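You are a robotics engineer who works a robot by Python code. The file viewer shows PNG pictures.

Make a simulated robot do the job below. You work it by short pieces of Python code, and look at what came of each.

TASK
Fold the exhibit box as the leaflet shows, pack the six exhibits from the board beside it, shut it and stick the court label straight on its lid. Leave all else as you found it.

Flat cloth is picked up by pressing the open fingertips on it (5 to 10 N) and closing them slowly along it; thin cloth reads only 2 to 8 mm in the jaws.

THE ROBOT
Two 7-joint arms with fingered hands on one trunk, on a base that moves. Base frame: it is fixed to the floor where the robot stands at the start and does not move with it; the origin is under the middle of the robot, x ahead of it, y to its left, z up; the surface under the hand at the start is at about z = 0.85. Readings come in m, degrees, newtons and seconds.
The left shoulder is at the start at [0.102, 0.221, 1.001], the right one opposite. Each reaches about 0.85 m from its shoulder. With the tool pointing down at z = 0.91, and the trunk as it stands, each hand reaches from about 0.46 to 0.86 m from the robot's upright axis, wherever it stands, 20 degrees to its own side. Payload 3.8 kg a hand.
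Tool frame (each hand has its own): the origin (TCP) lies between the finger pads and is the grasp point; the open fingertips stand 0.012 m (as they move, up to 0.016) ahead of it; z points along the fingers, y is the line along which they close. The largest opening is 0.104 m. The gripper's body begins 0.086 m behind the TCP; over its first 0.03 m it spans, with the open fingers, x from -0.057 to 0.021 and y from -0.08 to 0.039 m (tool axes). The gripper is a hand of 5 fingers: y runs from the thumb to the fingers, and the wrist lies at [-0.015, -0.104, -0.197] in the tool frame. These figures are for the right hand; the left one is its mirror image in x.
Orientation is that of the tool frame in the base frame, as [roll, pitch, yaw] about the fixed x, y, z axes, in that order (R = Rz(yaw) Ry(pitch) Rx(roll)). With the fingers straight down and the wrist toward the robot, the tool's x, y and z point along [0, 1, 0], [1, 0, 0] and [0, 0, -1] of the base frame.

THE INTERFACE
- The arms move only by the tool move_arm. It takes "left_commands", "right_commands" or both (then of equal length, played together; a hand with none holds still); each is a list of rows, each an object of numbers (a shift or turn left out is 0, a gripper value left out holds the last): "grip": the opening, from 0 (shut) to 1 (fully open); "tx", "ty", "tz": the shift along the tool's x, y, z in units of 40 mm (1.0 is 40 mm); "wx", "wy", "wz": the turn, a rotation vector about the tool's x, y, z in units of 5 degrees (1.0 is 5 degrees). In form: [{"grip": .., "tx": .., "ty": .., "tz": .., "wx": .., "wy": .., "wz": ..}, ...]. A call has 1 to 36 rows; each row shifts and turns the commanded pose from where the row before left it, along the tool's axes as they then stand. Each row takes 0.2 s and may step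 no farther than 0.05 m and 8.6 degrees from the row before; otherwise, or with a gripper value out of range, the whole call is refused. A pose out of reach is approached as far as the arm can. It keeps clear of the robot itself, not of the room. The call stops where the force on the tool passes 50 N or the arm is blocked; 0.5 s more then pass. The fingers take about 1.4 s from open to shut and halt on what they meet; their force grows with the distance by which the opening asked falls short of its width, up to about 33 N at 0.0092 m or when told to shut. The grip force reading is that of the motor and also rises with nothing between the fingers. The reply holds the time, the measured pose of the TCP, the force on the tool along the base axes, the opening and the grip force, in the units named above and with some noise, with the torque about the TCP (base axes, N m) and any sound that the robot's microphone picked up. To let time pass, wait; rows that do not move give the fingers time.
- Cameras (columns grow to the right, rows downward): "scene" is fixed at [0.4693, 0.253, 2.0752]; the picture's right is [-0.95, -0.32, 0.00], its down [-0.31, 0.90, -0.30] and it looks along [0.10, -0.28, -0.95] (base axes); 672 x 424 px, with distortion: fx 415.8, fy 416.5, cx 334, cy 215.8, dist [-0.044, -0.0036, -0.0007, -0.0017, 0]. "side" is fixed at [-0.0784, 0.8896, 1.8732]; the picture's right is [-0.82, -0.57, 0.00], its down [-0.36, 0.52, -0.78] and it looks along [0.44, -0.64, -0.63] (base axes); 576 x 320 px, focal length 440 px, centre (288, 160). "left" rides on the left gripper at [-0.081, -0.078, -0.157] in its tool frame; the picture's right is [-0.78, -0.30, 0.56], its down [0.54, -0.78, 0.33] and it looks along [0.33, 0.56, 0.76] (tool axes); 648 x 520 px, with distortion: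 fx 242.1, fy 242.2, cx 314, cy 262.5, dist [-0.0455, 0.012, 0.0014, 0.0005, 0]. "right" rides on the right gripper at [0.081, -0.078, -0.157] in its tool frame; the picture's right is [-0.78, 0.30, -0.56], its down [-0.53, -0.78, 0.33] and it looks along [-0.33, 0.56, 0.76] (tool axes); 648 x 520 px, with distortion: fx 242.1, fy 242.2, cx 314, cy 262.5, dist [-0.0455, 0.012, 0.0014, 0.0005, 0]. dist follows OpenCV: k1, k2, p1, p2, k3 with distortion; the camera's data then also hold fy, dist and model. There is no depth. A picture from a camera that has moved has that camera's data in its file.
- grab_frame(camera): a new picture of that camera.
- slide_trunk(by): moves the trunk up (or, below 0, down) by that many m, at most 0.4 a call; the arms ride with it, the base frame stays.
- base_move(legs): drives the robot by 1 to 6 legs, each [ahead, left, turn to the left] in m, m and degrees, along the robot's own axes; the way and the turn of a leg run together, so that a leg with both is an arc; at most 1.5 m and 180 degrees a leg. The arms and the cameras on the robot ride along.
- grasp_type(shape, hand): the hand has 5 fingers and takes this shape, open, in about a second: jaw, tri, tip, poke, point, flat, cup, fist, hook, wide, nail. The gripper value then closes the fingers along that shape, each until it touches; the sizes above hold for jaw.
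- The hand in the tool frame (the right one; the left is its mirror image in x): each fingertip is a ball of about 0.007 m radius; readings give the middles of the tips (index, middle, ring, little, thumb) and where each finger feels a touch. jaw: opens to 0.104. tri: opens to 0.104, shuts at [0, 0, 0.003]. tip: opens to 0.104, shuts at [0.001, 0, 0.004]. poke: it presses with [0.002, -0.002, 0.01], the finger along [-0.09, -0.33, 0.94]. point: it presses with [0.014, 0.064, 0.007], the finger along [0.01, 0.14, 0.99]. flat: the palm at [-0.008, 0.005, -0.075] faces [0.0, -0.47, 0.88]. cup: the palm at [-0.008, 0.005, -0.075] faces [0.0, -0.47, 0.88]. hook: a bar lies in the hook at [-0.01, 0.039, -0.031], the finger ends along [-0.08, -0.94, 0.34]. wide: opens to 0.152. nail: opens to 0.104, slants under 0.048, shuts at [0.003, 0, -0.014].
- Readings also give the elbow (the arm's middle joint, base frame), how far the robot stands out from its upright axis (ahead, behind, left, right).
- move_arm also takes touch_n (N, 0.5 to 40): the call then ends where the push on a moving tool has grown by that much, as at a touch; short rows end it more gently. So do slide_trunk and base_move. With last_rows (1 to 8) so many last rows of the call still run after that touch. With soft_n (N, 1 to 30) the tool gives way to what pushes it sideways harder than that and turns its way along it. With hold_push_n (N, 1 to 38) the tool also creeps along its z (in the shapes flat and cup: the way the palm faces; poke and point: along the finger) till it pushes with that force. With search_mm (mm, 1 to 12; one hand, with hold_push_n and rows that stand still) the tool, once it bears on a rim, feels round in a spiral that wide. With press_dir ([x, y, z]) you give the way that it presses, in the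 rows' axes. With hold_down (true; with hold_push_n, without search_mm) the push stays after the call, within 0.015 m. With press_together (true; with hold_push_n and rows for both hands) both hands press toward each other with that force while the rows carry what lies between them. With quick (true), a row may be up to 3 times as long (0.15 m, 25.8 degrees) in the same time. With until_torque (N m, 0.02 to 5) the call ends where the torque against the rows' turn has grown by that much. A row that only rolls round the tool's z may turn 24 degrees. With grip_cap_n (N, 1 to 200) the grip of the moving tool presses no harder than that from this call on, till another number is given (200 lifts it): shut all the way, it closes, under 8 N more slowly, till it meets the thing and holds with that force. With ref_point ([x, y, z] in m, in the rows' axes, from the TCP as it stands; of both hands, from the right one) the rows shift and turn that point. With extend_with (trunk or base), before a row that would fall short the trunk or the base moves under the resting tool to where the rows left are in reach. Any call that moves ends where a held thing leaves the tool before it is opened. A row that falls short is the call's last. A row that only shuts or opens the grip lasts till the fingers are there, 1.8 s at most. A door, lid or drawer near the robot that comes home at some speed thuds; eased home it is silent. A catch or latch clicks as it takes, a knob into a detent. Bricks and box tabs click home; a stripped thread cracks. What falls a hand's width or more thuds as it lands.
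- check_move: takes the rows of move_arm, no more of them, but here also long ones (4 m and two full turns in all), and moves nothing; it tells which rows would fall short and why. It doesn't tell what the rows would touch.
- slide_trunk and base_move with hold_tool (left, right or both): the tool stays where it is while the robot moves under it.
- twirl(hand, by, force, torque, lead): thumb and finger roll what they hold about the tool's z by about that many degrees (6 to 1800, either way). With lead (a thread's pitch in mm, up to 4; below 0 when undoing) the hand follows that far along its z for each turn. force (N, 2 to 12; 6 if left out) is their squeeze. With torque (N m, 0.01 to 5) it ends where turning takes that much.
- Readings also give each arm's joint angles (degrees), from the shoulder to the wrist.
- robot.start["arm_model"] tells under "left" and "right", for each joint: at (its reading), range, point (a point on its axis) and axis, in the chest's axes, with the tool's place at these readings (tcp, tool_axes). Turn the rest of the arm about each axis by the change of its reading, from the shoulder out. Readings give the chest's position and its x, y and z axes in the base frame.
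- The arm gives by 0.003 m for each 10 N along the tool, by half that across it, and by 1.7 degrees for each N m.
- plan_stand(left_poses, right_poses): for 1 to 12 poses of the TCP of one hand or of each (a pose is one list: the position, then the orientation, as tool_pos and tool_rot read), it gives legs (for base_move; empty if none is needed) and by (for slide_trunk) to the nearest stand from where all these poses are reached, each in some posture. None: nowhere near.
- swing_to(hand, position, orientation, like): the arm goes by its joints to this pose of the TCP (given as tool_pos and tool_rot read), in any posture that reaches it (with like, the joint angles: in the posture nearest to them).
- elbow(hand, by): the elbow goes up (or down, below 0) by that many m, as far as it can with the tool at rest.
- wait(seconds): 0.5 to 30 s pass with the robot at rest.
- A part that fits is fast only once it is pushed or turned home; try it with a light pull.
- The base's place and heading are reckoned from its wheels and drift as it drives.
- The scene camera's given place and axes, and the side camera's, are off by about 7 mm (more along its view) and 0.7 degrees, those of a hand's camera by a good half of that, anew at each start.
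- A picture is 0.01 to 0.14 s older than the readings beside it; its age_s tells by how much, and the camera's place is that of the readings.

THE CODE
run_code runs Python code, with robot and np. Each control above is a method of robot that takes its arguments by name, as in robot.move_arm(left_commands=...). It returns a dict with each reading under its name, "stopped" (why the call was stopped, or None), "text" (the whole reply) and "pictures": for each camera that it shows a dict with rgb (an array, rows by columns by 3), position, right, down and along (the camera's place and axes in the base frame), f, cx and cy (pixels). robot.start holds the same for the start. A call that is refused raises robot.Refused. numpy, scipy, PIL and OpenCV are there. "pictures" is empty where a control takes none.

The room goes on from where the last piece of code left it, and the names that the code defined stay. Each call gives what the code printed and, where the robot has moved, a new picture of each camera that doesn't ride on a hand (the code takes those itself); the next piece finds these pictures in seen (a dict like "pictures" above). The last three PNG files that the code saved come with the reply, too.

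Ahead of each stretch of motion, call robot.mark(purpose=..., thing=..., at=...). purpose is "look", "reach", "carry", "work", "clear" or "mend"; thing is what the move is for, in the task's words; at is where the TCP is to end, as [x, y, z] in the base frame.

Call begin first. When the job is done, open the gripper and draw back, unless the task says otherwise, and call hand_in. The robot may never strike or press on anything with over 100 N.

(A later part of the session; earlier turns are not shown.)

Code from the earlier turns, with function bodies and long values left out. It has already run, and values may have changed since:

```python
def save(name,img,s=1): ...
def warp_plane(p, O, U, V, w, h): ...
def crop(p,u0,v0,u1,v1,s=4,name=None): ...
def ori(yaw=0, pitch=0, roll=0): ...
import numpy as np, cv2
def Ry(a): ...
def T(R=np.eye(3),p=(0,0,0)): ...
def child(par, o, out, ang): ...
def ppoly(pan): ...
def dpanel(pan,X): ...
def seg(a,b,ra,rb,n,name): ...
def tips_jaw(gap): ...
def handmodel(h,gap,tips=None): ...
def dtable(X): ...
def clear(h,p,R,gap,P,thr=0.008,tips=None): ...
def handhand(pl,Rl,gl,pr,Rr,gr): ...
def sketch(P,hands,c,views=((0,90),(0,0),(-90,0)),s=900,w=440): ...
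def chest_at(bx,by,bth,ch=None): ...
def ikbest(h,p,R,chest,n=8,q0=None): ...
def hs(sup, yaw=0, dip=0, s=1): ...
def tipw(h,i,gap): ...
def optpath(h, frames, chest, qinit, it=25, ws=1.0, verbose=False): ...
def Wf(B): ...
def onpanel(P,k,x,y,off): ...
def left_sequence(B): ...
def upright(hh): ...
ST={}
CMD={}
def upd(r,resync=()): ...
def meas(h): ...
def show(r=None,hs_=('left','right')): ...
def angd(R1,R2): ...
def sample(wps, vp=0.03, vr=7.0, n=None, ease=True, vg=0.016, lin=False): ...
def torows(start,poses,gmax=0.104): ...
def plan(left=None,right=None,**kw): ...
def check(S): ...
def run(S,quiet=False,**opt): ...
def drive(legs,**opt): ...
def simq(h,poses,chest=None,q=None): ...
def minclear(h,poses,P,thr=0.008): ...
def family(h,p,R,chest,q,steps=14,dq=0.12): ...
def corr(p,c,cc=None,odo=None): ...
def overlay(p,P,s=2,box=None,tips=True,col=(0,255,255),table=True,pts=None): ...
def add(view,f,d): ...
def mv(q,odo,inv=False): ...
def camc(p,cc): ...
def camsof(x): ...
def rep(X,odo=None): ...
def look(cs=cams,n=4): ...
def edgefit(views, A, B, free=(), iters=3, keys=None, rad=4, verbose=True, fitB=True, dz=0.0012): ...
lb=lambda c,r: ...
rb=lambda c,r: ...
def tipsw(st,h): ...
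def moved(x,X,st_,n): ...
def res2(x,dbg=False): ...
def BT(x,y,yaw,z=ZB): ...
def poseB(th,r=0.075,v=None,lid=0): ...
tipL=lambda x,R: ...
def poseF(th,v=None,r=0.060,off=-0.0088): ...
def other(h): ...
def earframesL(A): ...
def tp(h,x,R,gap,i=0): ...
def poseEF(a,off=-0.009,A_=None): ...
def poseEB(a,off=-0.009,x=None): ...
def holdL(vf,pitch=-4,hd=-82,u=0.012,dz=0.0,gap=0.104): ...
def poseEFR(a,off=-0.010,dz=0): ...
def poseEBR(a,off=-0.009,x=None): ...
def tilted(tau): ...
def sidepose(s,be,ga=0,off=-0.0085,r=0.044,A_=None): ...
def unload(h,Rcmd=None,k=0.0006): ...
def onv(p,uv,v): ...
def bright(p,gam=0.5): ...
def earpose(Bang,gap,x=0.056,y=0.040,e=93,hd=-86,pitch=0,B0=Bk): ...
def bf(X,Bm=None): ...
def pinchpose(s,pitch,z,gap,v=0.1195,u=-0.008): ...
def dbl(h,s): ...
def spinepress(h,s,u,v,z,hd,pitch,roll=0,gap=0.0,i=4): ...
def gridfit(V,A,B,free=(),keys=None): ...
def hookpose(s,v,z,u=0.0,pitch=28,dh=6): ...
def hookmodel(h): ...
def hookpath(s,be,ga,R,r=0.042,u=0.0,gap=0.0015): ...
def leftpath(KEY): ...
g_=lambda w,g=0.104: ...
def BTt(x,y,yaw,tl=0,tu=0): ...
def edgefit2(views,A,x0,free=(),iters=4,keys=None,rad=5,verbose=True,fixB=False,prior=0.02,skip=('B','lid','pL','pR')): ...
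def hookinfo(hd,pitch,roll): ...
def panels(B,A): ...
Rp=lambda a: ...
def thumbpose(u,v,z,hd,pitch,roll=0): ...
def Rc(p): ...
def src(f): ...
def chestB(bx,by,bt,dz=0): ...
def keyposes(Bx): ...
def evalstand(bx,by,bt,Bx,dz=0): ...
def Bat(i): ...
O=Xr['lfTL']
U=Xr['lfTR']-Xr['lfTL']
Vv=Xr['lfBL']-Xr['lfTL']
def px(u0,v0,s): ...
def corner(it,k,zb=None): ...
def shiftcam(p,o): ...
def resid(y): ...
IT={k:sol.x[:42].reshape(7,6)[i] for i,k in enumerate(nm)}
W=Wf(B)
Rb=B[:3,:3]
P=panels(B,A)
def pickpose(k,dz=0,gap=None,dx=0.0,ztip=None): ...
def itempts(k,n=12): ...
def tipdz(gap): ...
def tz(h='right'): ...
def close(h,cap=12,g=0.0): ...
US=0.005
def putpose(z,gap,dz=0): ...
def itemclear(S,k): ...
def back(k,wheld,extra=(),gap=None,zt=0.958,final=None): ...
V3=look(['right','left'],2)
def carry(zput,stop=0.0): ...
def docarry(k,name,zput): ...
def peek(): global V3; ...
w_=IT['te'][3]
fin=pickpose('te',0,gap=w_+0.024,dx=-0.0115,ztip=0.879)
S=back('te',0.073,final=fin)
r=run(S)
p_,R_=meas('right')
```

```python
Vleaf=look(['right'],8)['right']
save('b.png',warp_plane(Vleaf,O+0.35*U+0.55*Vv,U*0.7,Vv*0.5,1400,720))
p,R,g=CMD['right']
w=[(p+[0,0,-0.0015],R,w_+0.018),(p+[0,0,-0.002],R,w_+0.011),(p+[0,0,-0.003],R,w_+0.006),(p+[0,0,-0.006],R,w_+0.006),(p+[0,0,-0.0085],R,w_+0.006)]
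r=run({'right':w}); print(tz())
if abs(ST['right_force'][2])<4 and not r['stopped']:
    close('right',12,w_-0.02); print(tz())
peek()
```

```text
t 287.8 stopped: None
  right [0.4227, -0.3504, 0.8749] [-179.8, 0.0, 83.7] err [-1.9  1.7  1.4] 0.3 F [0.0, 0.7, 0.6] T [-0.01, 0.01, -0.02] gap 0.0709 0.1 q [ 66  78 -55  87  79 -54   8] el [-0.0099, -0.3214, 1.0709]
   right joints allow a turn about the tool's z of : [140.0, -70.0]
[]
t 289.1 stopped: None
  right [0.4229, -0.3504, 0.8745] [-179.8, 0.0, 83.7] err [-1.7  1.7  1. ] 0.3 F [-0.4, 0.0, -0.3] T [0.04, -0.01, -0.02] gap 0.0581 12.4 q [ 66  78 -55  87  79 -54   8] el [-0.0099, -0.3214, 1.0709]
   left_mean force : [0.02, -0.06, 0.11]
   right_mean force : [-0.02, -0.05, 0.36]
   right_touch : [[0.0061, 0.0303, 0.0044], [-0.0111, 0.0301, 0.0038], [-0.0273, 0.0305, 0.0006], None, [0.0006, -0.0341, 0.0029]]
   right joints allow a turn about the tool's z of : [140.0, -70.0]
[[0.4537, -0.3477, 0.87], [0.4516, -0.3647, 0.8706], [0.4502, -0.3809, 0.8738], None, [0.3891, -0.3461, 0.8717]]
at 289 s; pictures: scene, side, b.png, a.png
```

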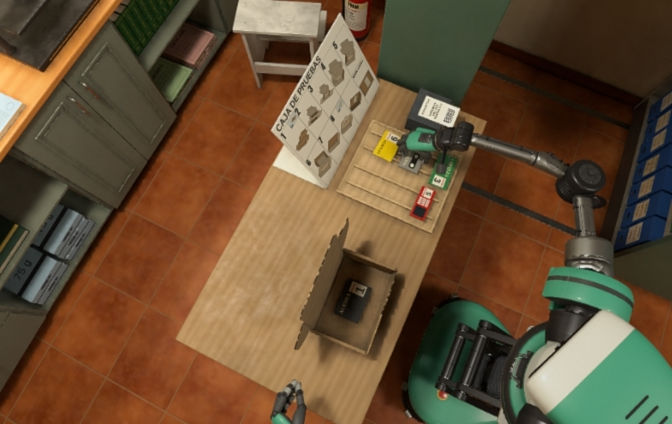

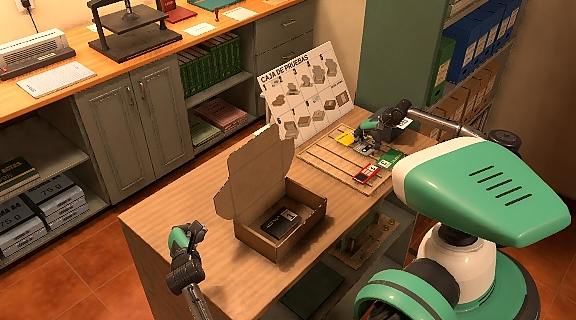

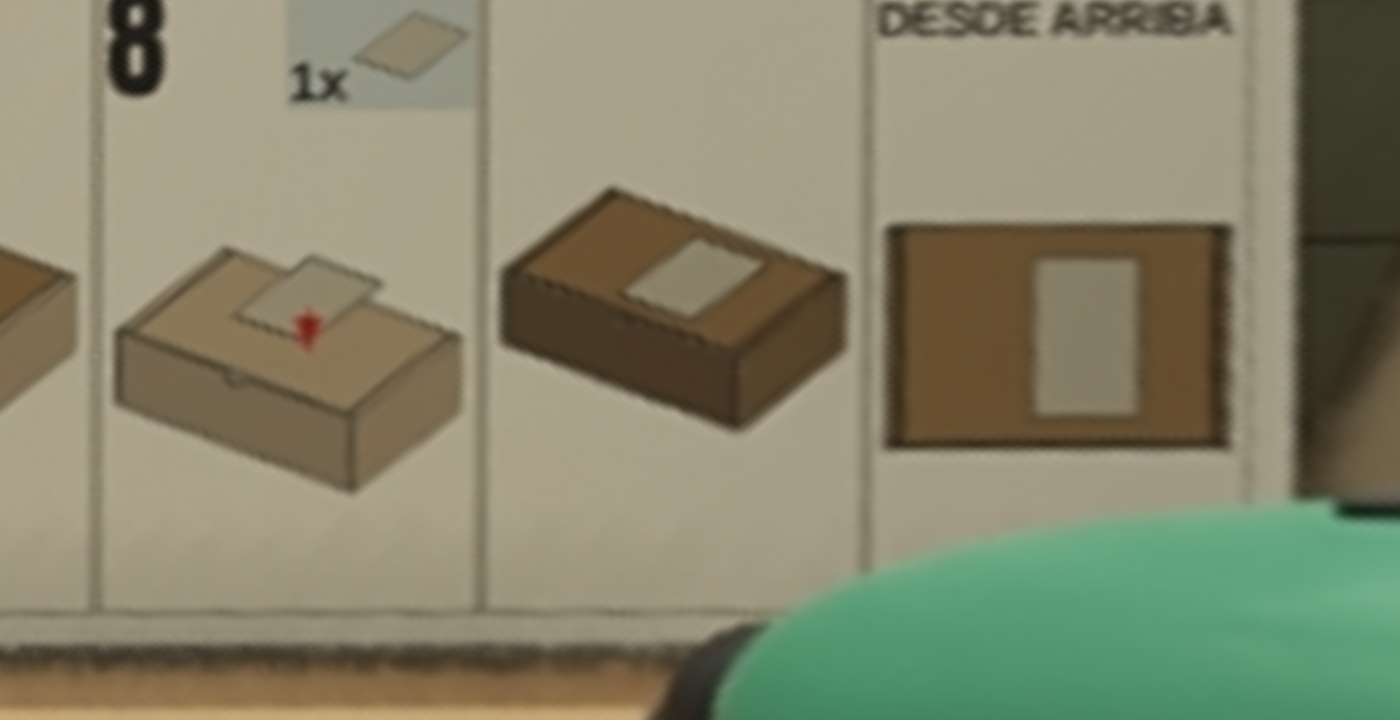

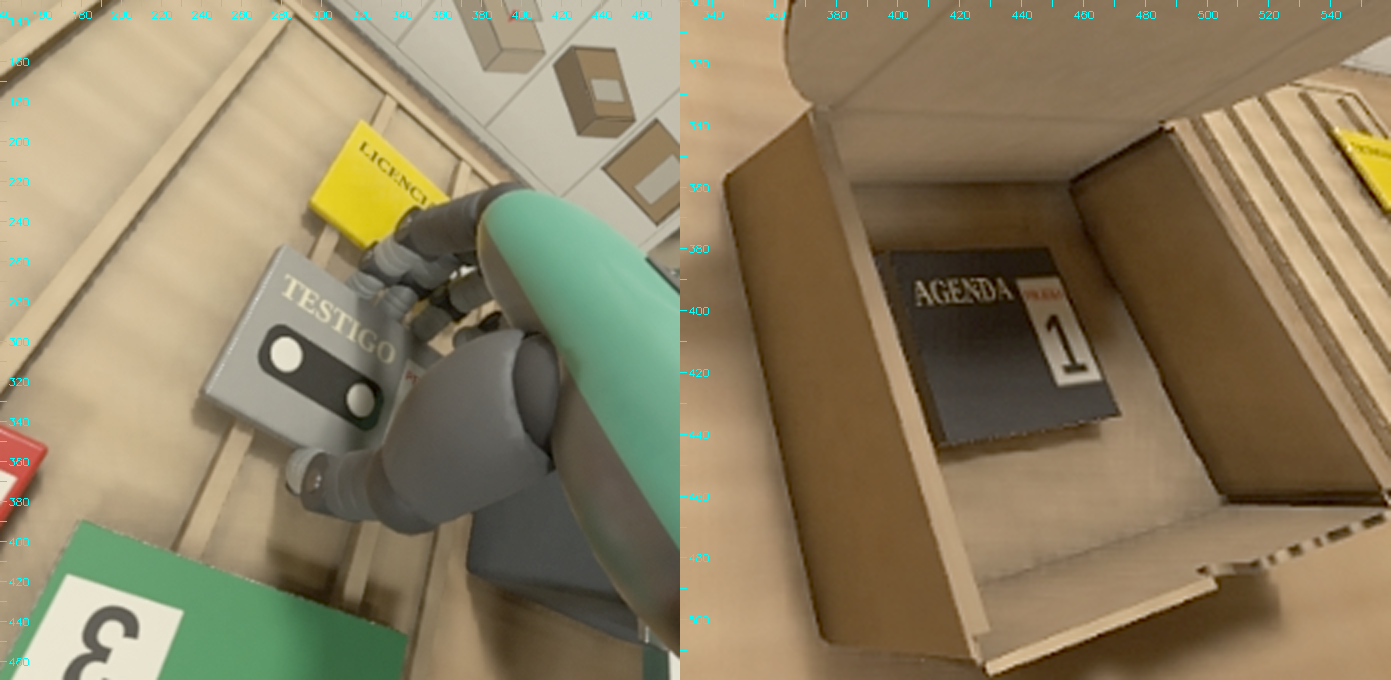

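```python
r=docarry('te','exhibit 4 (cassette)',0.8795); peek()
```

```text
check 21 rows: every row is in reach
right fingertips at the last pose, as now bent (base frame): [[0.503, 0.141, 0.876], [0.502, 0.124, 0.876], [0.5, 0.107, 0.88], [0.497, 0.093, 0.892], [0.429, 0.141, 0.877]]
[] (np.float64(0.023331685444553267), 'pR')
t 293.8 stopped: None
  right [0.4689, 0.139, 0.8798] [-180.0, 0.1, 86.2] err [-0.3  2.8  0.3] 0.2 F [0.4, -0.3, 0.6] T [-0.03, -0.03, -0.01] gap 0.0573 12.5 q [ 80  22 -72  99  38 -88  65] el [0.1986, -0.1486, 1.0145]
   right_touch : [[0.0056, 0.0287, 0.004], [-0.0098, 0.0314, 0.0059], [-0.0284, 0.029, -0.0003], None, [0.0007, -0.0343, 0.0028]]
   right joints allow a turn about the tool's z of : [110.0, -140.0]
[[0.4979, 0.1427, 0.8758], [0.4996, 0.1271, 0.8739], [0.496, 0.1087, 0.8801], None, [0.4347, 0.142, 0.877]]
at 294 s; pictures: scene, side, a.png
```

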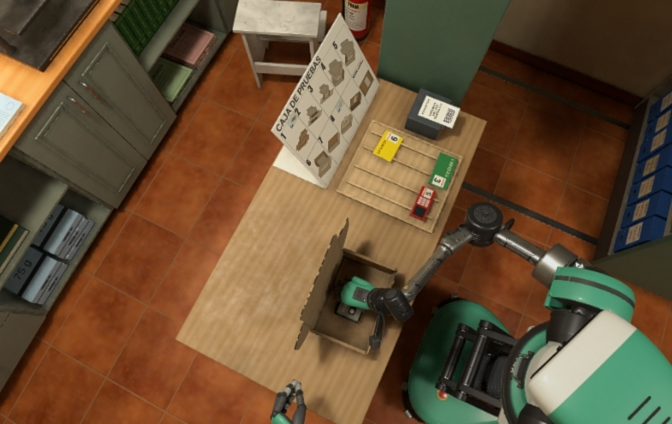

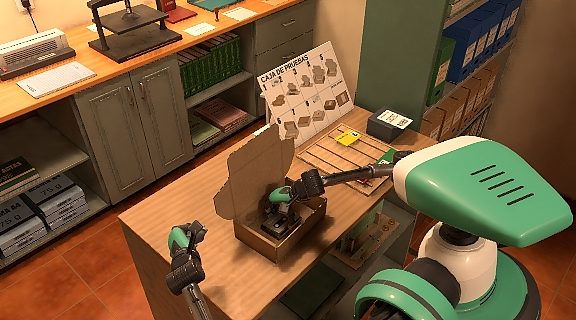

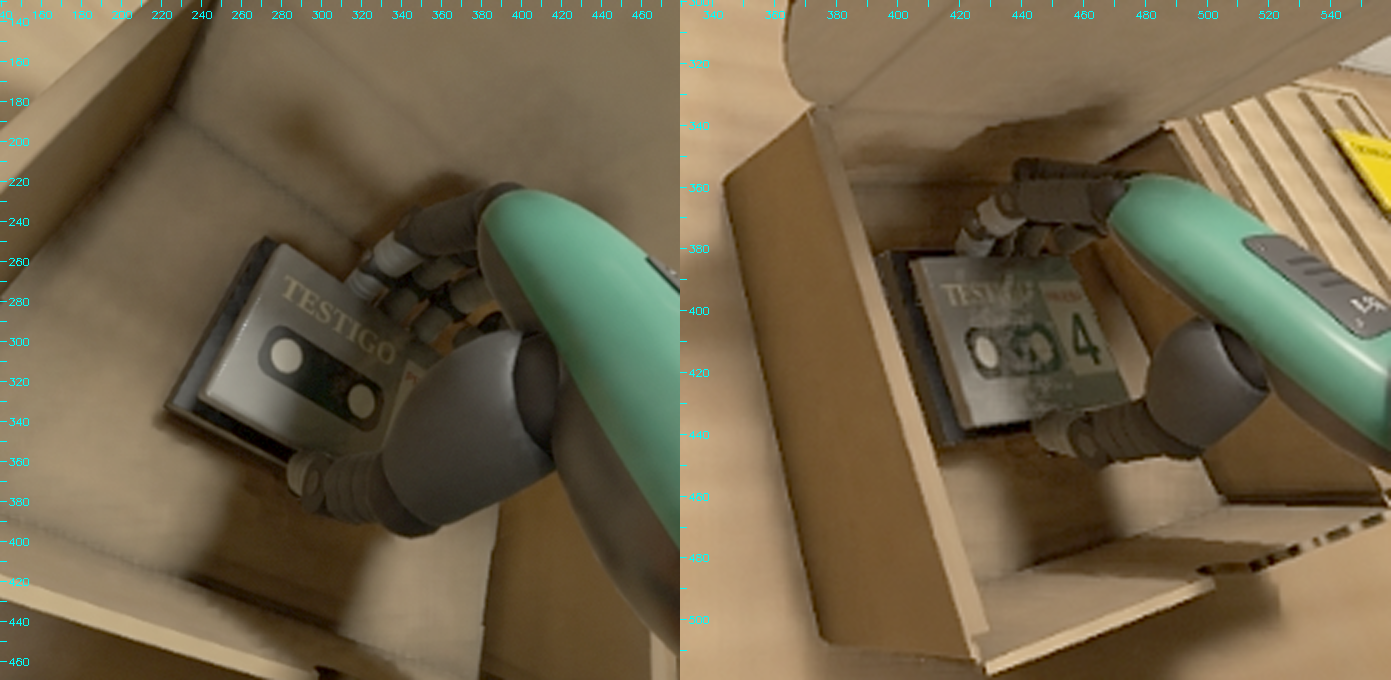

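```python
def fetch(k,name,wheld,ztip=0.8695,dx=0.0):
    fin=pickpose(k,0,ztip=ztip,gap=IT[k][3]+0.010,dx=dx+0.001)
    S=back(k,wheld,final=fin); c=check(S)
    mc=[m for m in minclear('right',S['right'][2:],P,0.012) if m[2] not in('base','table')]; print(mc)
    if mc or 'every row' not in c['text']: return None
    robot.mark(purpose='reach',thing=name,at=[float(x) for x in fin[0]])
    r=run(S); print(tz())
    if abs(ST['right_force'][2])<4 and not r['stopped']:
        r=close('right',12,IT[k][3]-0.02); print(tz())
    return r
r=fetch('li','exhibit 6 (LICENCIA)',0.0625,0.869); peek()
```

```text
check 23 rows: every row is in reach
right fingertips at the last pose, as now bent (base frame): [[0.544, -0.365, 0.869], [0.541, -0.382, 0.869], [0.537, -0.398, 0.873], [0.532, -0.412, 0.885], [0.47, -0.357, 0.87]]
[]
t 298.9 stopped: None
  right [0.509, -0.3636, 0.8732] [179.7, 0.1, 79.9] err [-0.9  2.1  1.2] 0.4 F [0.5, -0.4, 1.4] T [-0.03, -0.05, -0.06] gap 0.0719 0.0 q [ 73  57 -49  62  68 -60   2] el [0.084, -0.2835, 1.0403]
   right_touch : [None, None, [-0.0318, 0.0448, 0.0078], None, None]
   right joints allow a turn about the tool's z of : [90.0, -40.0]
[None, None, [0.5476, -0.4028, 0.8657], None, None]
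t 300.1 stopped: None
  right [0.5088, -0.3634, 0.8734] [179.7, 0.2, 79.9] err [-1.1  2.3  1.4] 0.4 F [-0.3, 0.3, 2.2] T [-0.09, -0.03, 0.03] gap 0.0581 12.1 q [ 73  57 -49  62  68 -60   2] el [0.084, -0.2835, 1.0403]
   left_mean force : [-0.05, 0.06, 0.03]
   right_mean force : [0.04, 0.07, 2.31]
   right_touch : [[0.006, 0.0322, 0.0042], [-0.011, 0.0307, 0.0034], [-0.0297, 0.0335, 0.0051], None, [0.0013, -0.0317, 0.003]]
   right joints allow a turn about the tool's z of : [90.0, -40.0]
[[0.5416, -0.3632, 0.8693], [0.5371, -0.3796, 0.8702], [0.5366, -0.3985, 0.8686], None, [0.4778, -0.3566, 0.8702]]
at 300 s; pictures: scene, side, a.png
```

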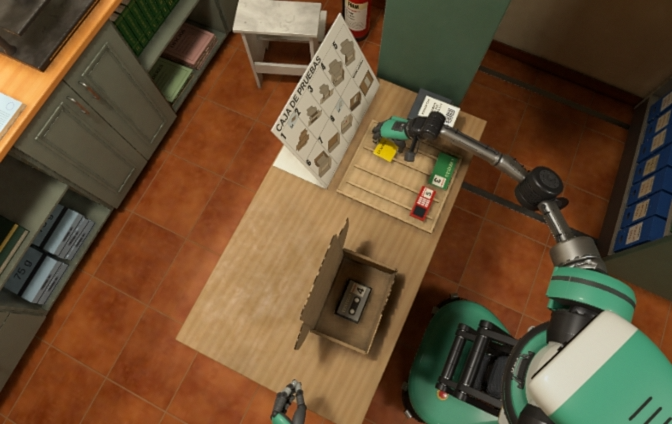

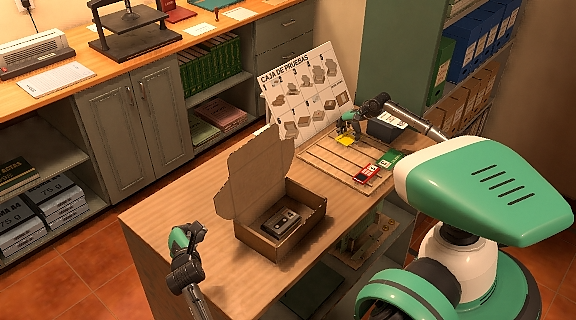

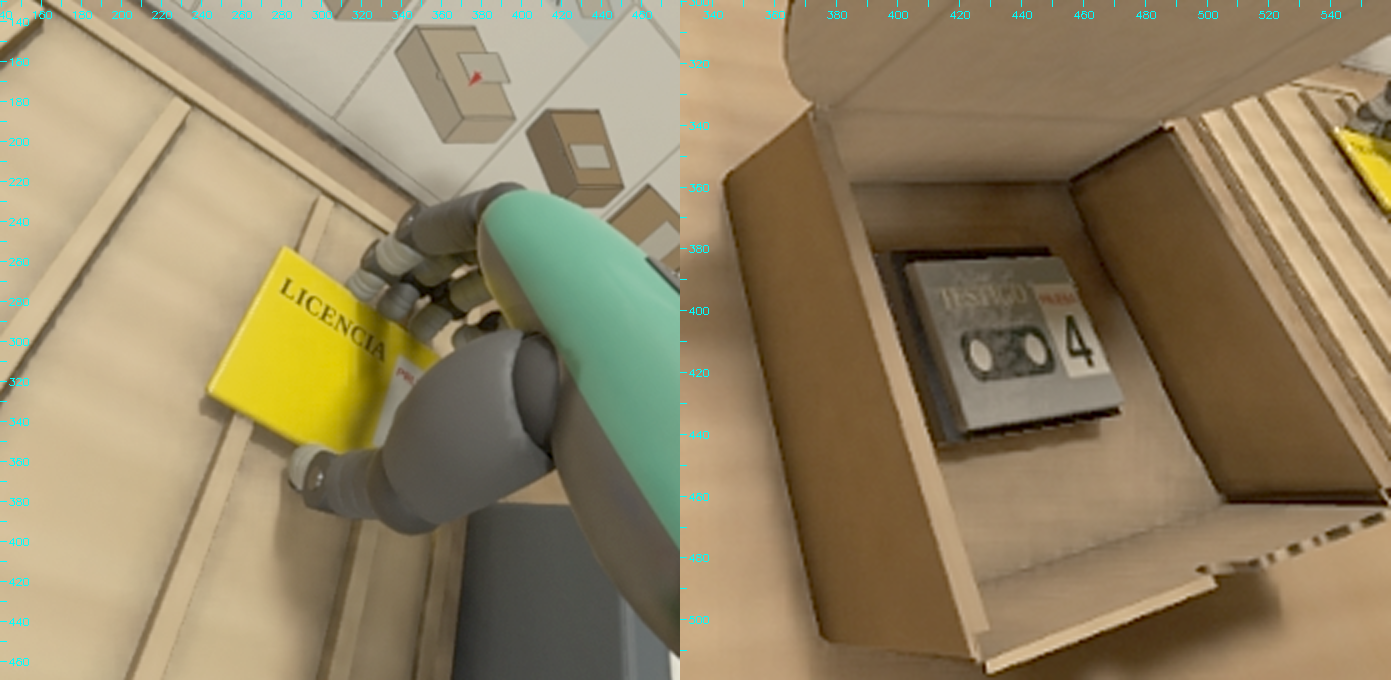

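```python
r=docarry('li','exhibit 6 (LICENCIA)',0.8878); peek()
```

```text
check 21 rows: every row is in reach
right fingertips at the last pose, as now bent (base frame): [[0.504, 0.141, 0.884], [0.503, 0.124, 0.884], [0.501, 0.107, 0.888], [0.498, 0.093, 0.9], [0.43, 0.141, 0.884]]
[] (np.float64(0.0230558029678789), 'pR')
t 304.7 stopped: None
  right [0.4684, 0.138, 0.8889] [-180.0, 0.2, 86.2] err [-0.8  1.8  1.1] 0.2 F [-0.6, 0.6, 0.0] T [-0.01, 0.0, -0.03] gap 0.0574 12.2 q [ 80  22 -70  99  38 -89  65] el [0.1995, -0.1444, 1.0193]
   right_touch : [[0.0069, 0.0326, 0.004], [-0.011, 0.0313, 0.0045], [-0.0285, 0.0302, 0.0033], None, [0.0003, -0.0335, 0.0026]]
   right joints allow a turn about the tool's z of : [110.0, -140.0]
[[0.5014, 0.1427, 0.8849], [0.4989, 0.1249, 0.8844], [0.4966, 0.1075, 0.8857], None, [0.435, 0.1405, 0.8863]]
at 305 s; pictures: scene, side, a.png
```

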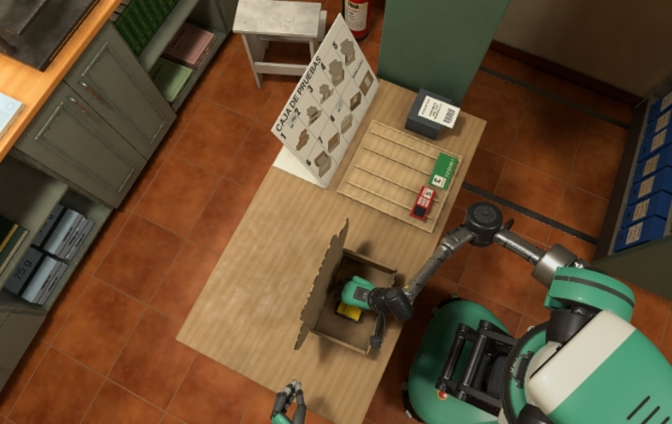

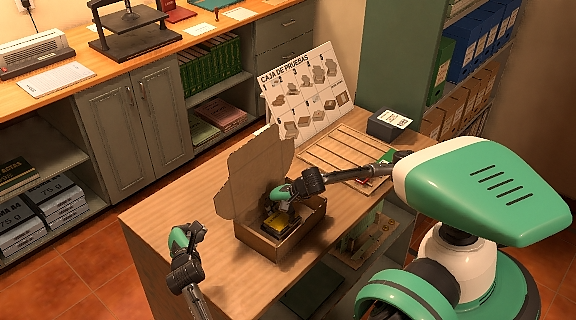

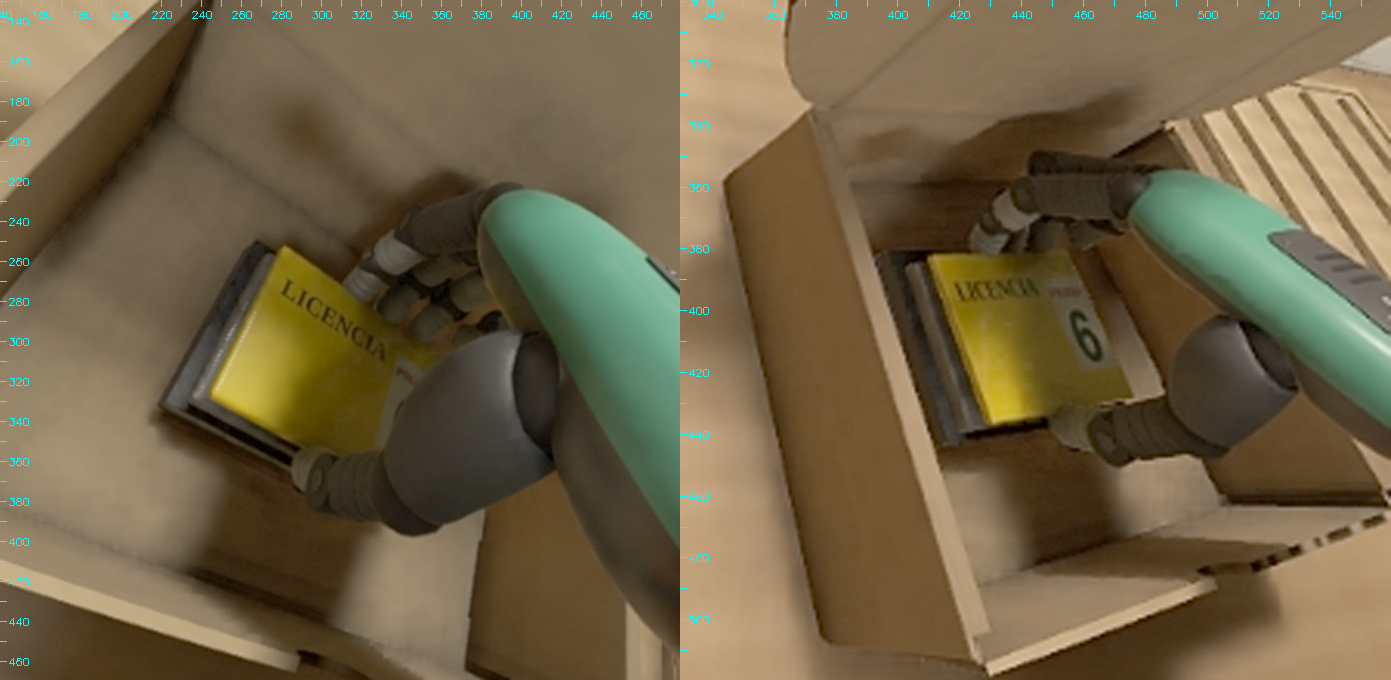

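```python
r=fetch('ch','exhibit 3 (CHEQUES)',0.0625,0.8698); peek()
```

```text
check 22 rows: every row is in reach
right fingertips at the last pose, as now bent (base frame): [[0.355, -0.33, 0.869], [0.354, -0.347, 0.869], [0.352, -0.364, 0.873], [0.348, -0.377, 0.885], [0.281, -0.329, 0.87]]
[]
t 309.4 stopped: None
  right [0.3183, -0.3333, 0.8722] [180.0, 0.1, 85.2] err [-1.7  0.5 -0.6] 0.2 F [0.4, -0.3, 0.0] T [-0.01, 0.01, 0.01] gap 0.069 0.0 q [ 61 103 -61 110  88 -41  10] el [-0.1098, -0.3168, 1.1395]
   right joints allow a turn about the tool's z of : [160.0, -170.0]
[]
t 310.7 stopped: None
  right [0.3181, -0.3329, 0.8738] [-179.9, 0.1, 85.2] err [-1.9  0.9  1. ] 0.2 F [-0.5, 0.3, 0.6] T [-0.01, 0.02, -0.03] gap 0.0535 12.2 q [ 61 103 -61 110  88 -41  10] el [-0.1069, -0.3207, 1.1398]
   left_mean force : [0.05, 0.07, 0.05]
   right_mean force : [-0.34, 0.09, 0.35]
   right_touch : [[0.0056, 0.0285, 0.0035], [-0.0108, 0.0285, 0.003], [-0.0272, 0.0276, 0.0], None, [-0.0006, -0.0318, 0.0041]]
   right joints allow a turn about the tool's z of : [160.0, -170.0]
[[0.347, -0.3297, 0.8702], [0.3456, -0.3461, 0.8708], [0.3433, -0.3623, 0.8738], None, [0.2864, -0.3308, 0.8698]]
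at 311 s; pictures: scene, side, a.png
```

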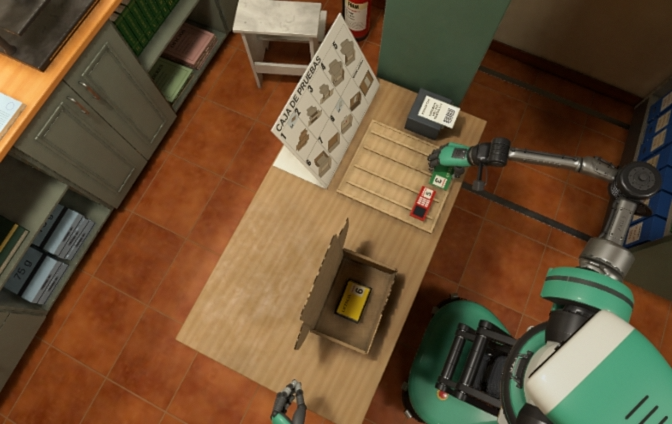

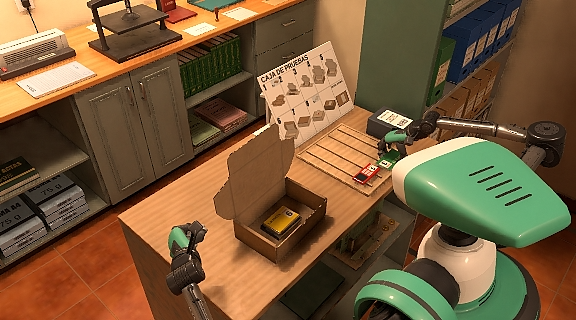

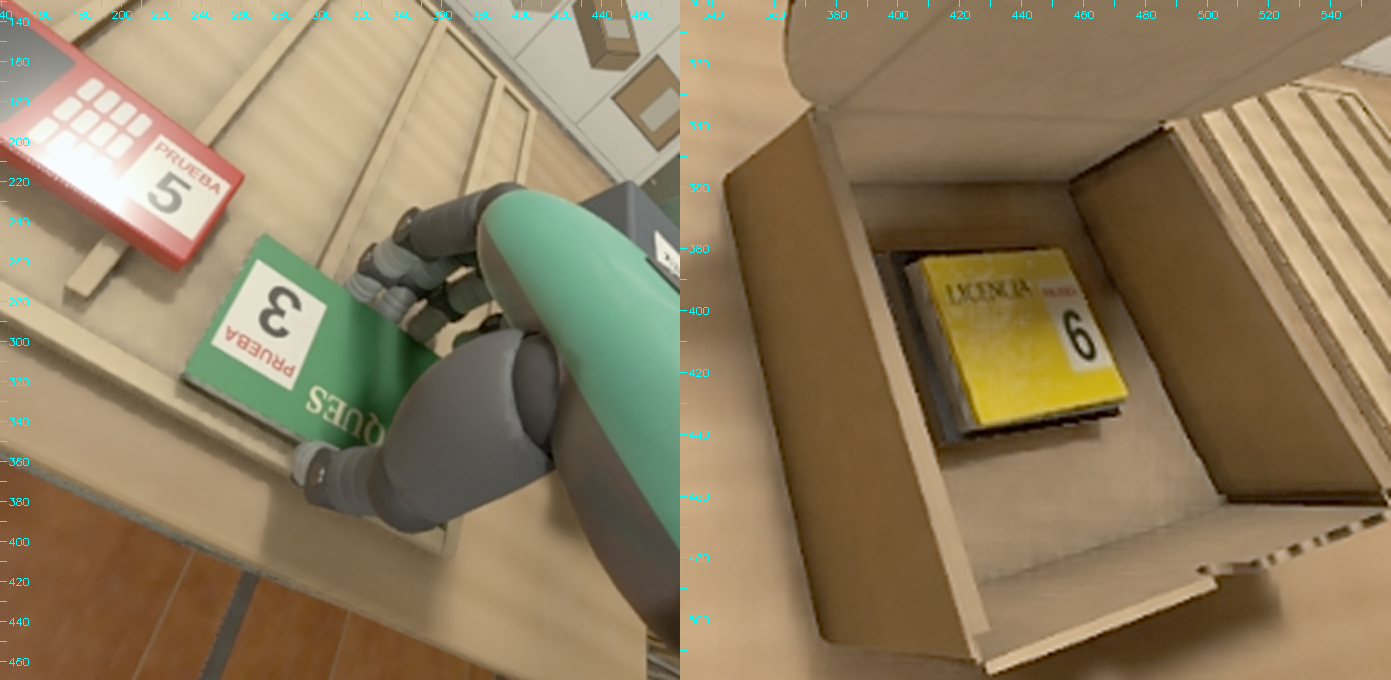

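```python
r=docarry('ch','exhibit 3 (CHEQUES)',0.8925); peek()
```

```text
check 21 rows: every row is in reach
right fingertips at the last pose, as now bent (base frame): [[0.502, 0.141, 0.888], [0.501, 0.124, 0.888], [0.5, 0.108, 0.892], [0.495, 0.093, 0.905], [0.432, 0.14, 0.889]]
[] (np.float64(0.02302009405939098), 'pR')
t 315.4 stopped: None
  right [0.4684, 0.1375, 0.8918] [180.0, 0.1, 86.4] err [-0.8  1.3 -0.7] 0.1 F [-0.2, -0.5, 0.6] T [-0.01, 0.0, 0.0] gap 0.0536 11.8 q [ 80  22 -70  99  39 -89  64] el [0.2018, -0.1458, 1.02]
   right_touch : [[0.0058, 0.0293, 0.0046], [-0.0116, 0.0287, 0.004], [-0.027, 0.029, 0.0007], None, [-0.0001, -0.0316, 0.0026]]
   right joints allow a turn about the tool's z of : [110.0, -140.0]
[[0.498, 0.1414, 0.8872], [0.4963, 0.1241, 0.8878], [0.4956, 0.1087, 0.8911], None, [0.4369, 0.1394, 0.8892]]
at 315 s; pictures: scene, side, a.png
```

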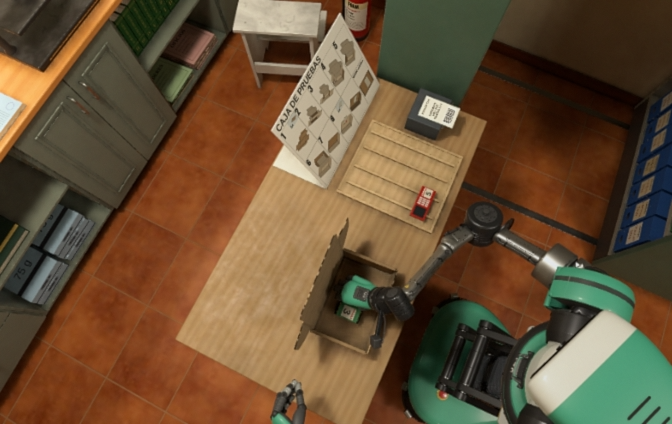

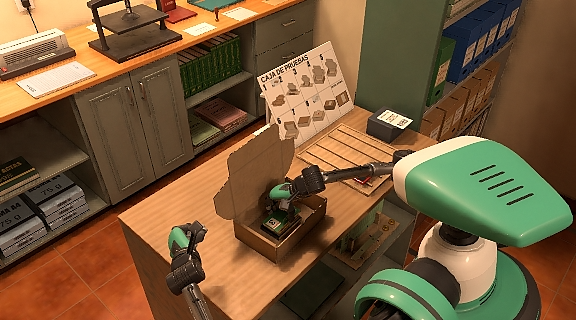

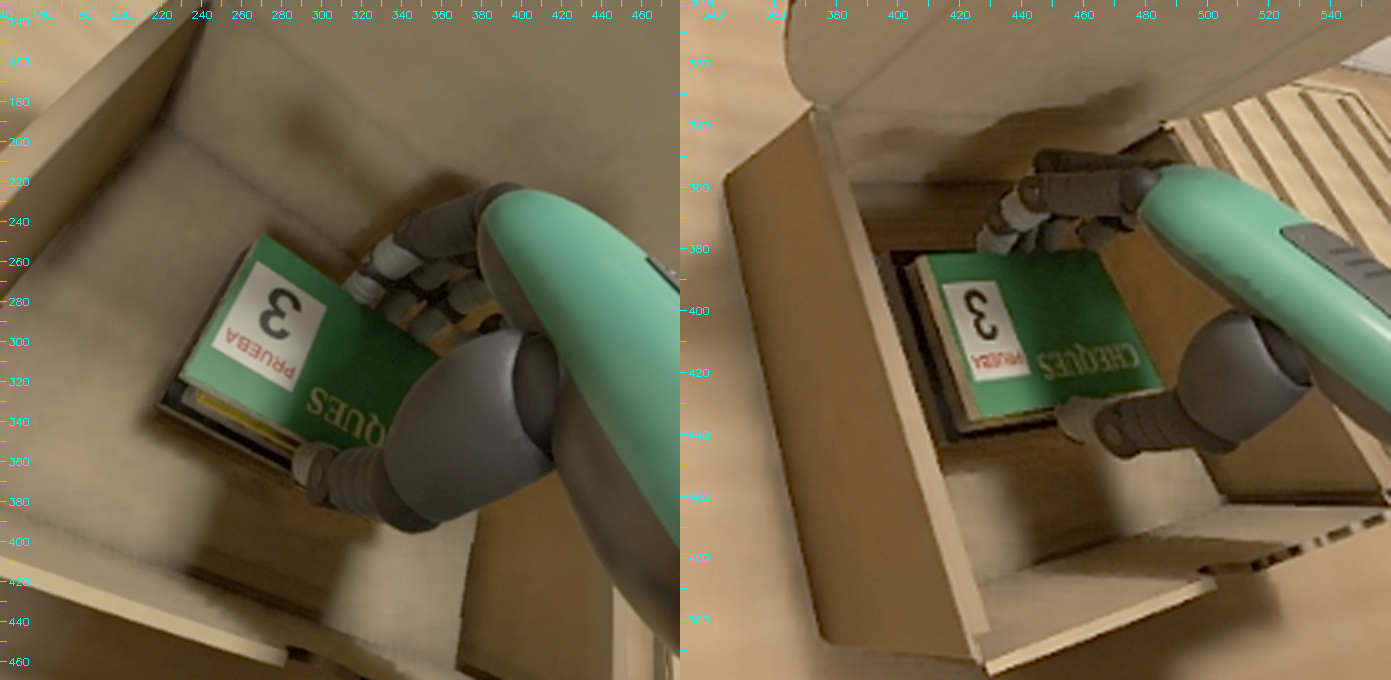

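```python
r=fetch('ph','exhibit 5 (phone)',0.058,0.8715); peek()
```

```text
check 19 rows: every row is in reach
right fingertips at the last pose, as now bent (base frame): [[0.387, -0.207, 0.87], [0.385, -0.224, 0.87], [0.383, -0.24, 0.873], [0.377, -0.256, 0.887], [0.317, -0.205, 0.871]]
[]
t 319.5 stopped: None
  right [0.3526, -0.2094, 0.8745] [179.8, 0.2, 83.1] err [-1.4  0.9 -0. ] 0.3 F [0.4, 0.6, -0.1] T [0.0, 0.03, -0.01] gap 0.0542 0.1 q [ 59  90 -54 123  63 -55  41] el [-0.0583, -0.3278, 1.1037]
   right joints allow a turn about the tool's z of : [140.0, -200.0]
[]
t 320.6 stopped: None
  right [0.3527, -0.2091, 0.8747] [179.7, 0.2, 83.1] err [-1.3  1.2  0.2] 0.4 F [-0.3, 0.4, 0.4] T [-0.03, 0.0, 0.01] gap 0.0404 11.9 q [ 59  90 -54 123  63 -55  41] el [-0.0583, -0.3278, 1.1037]
   left_mean force : [0.15, -0.06, 0.15]
   right_mean force : [-0.03, -0.1, 0.26]
   right_touch : [[0.0059, 0.0226, 0.0036], [-0.0102, 0.0225, 0.0039], [-0.0273, 0.0225, 0.0006], None, [0.0007, -0.0228, 0.0031]]
   right joints allow a turn about the tool's z of : [140.0, -200.0]
[[0.3759, -0.206, 0.8712], [0.3738, -0.2219, 0.871], [0.3718, -0.2389, 0.8743], None, [0.3302, -0.2057, 0.8715]]
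at 321 s; pictures: scene, side, a.png
```

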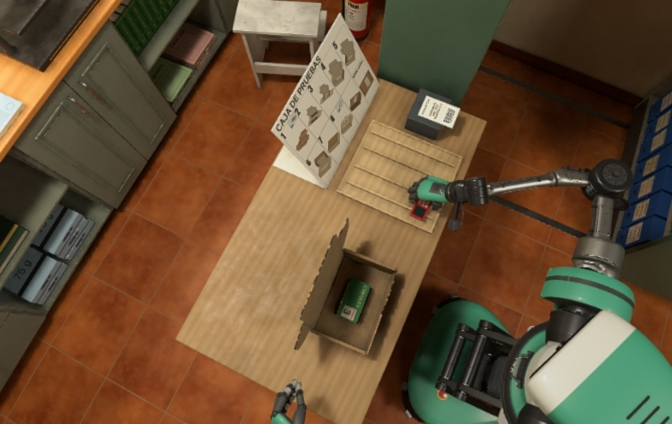

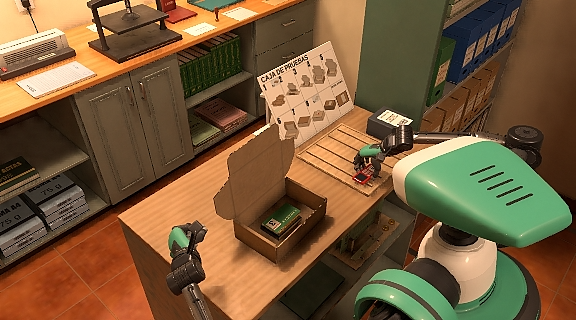

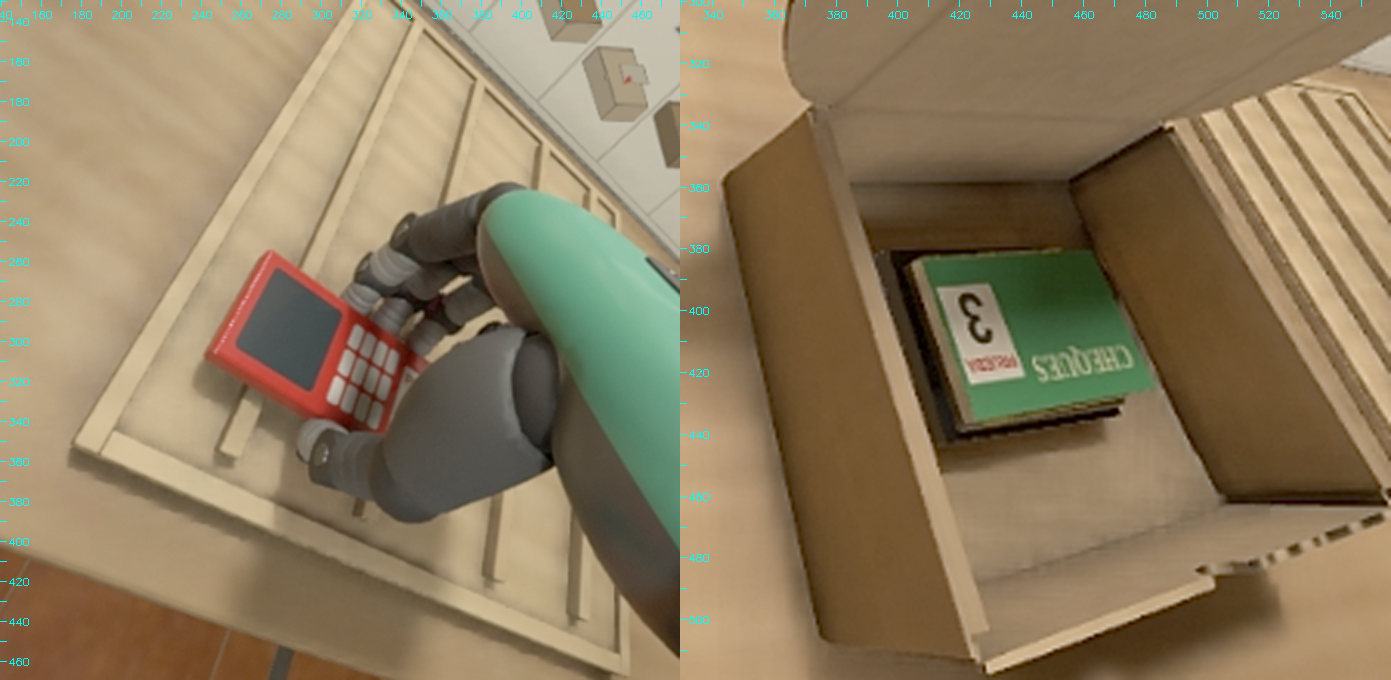

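```python
r=docarry('ph','exhibit 5 (phone)',0.902); peek()
```

```text
check 17 rows: every row is in reach
right fingertips at the last pose, as now bent (base frame): [[0.496, 0.142, 0.898], [0.495, 0.125, 0.898], [0.493, 0.108, 0.901], [0.49, 0.093, 0.914], [0.44, 0.14, 0.898]]
[] (np.float64(0.023288737009322654), 'pR')
t 324.2 stopped: None
  right [0.4682, 0.1393, 0.9016] [179.6, -0.2, 86.3] err [-1.   3.1 -0.4] 0.4 F [0.4, 0.0, -0.9] T [-0.02, -0.02, -0.01] gap 0.0387 12.1 q [ 81  22 -69 100  39 -90  64] el [0.2026, -0.1467, 1.0161]
   right_touch : [[0.0059, 0.0222, 0.0036], [-0.0096, 0.0218, 0.0041], [-0.0278, 0.0221, 0.0002], None, [0.0003, -0.0239, 0.0028]]
   right joints allow a turn about the tool's z of : [110.0, -140.0]
[[0.4908, 0.1438, 0.8982], [0.4894, 0.1283, 0.8976], [0.4885, 0.1101, 0.9015], None, [0.4444, 0.1412, 0.8986]]
at 324 s; pictures: scene, side, a.png
```

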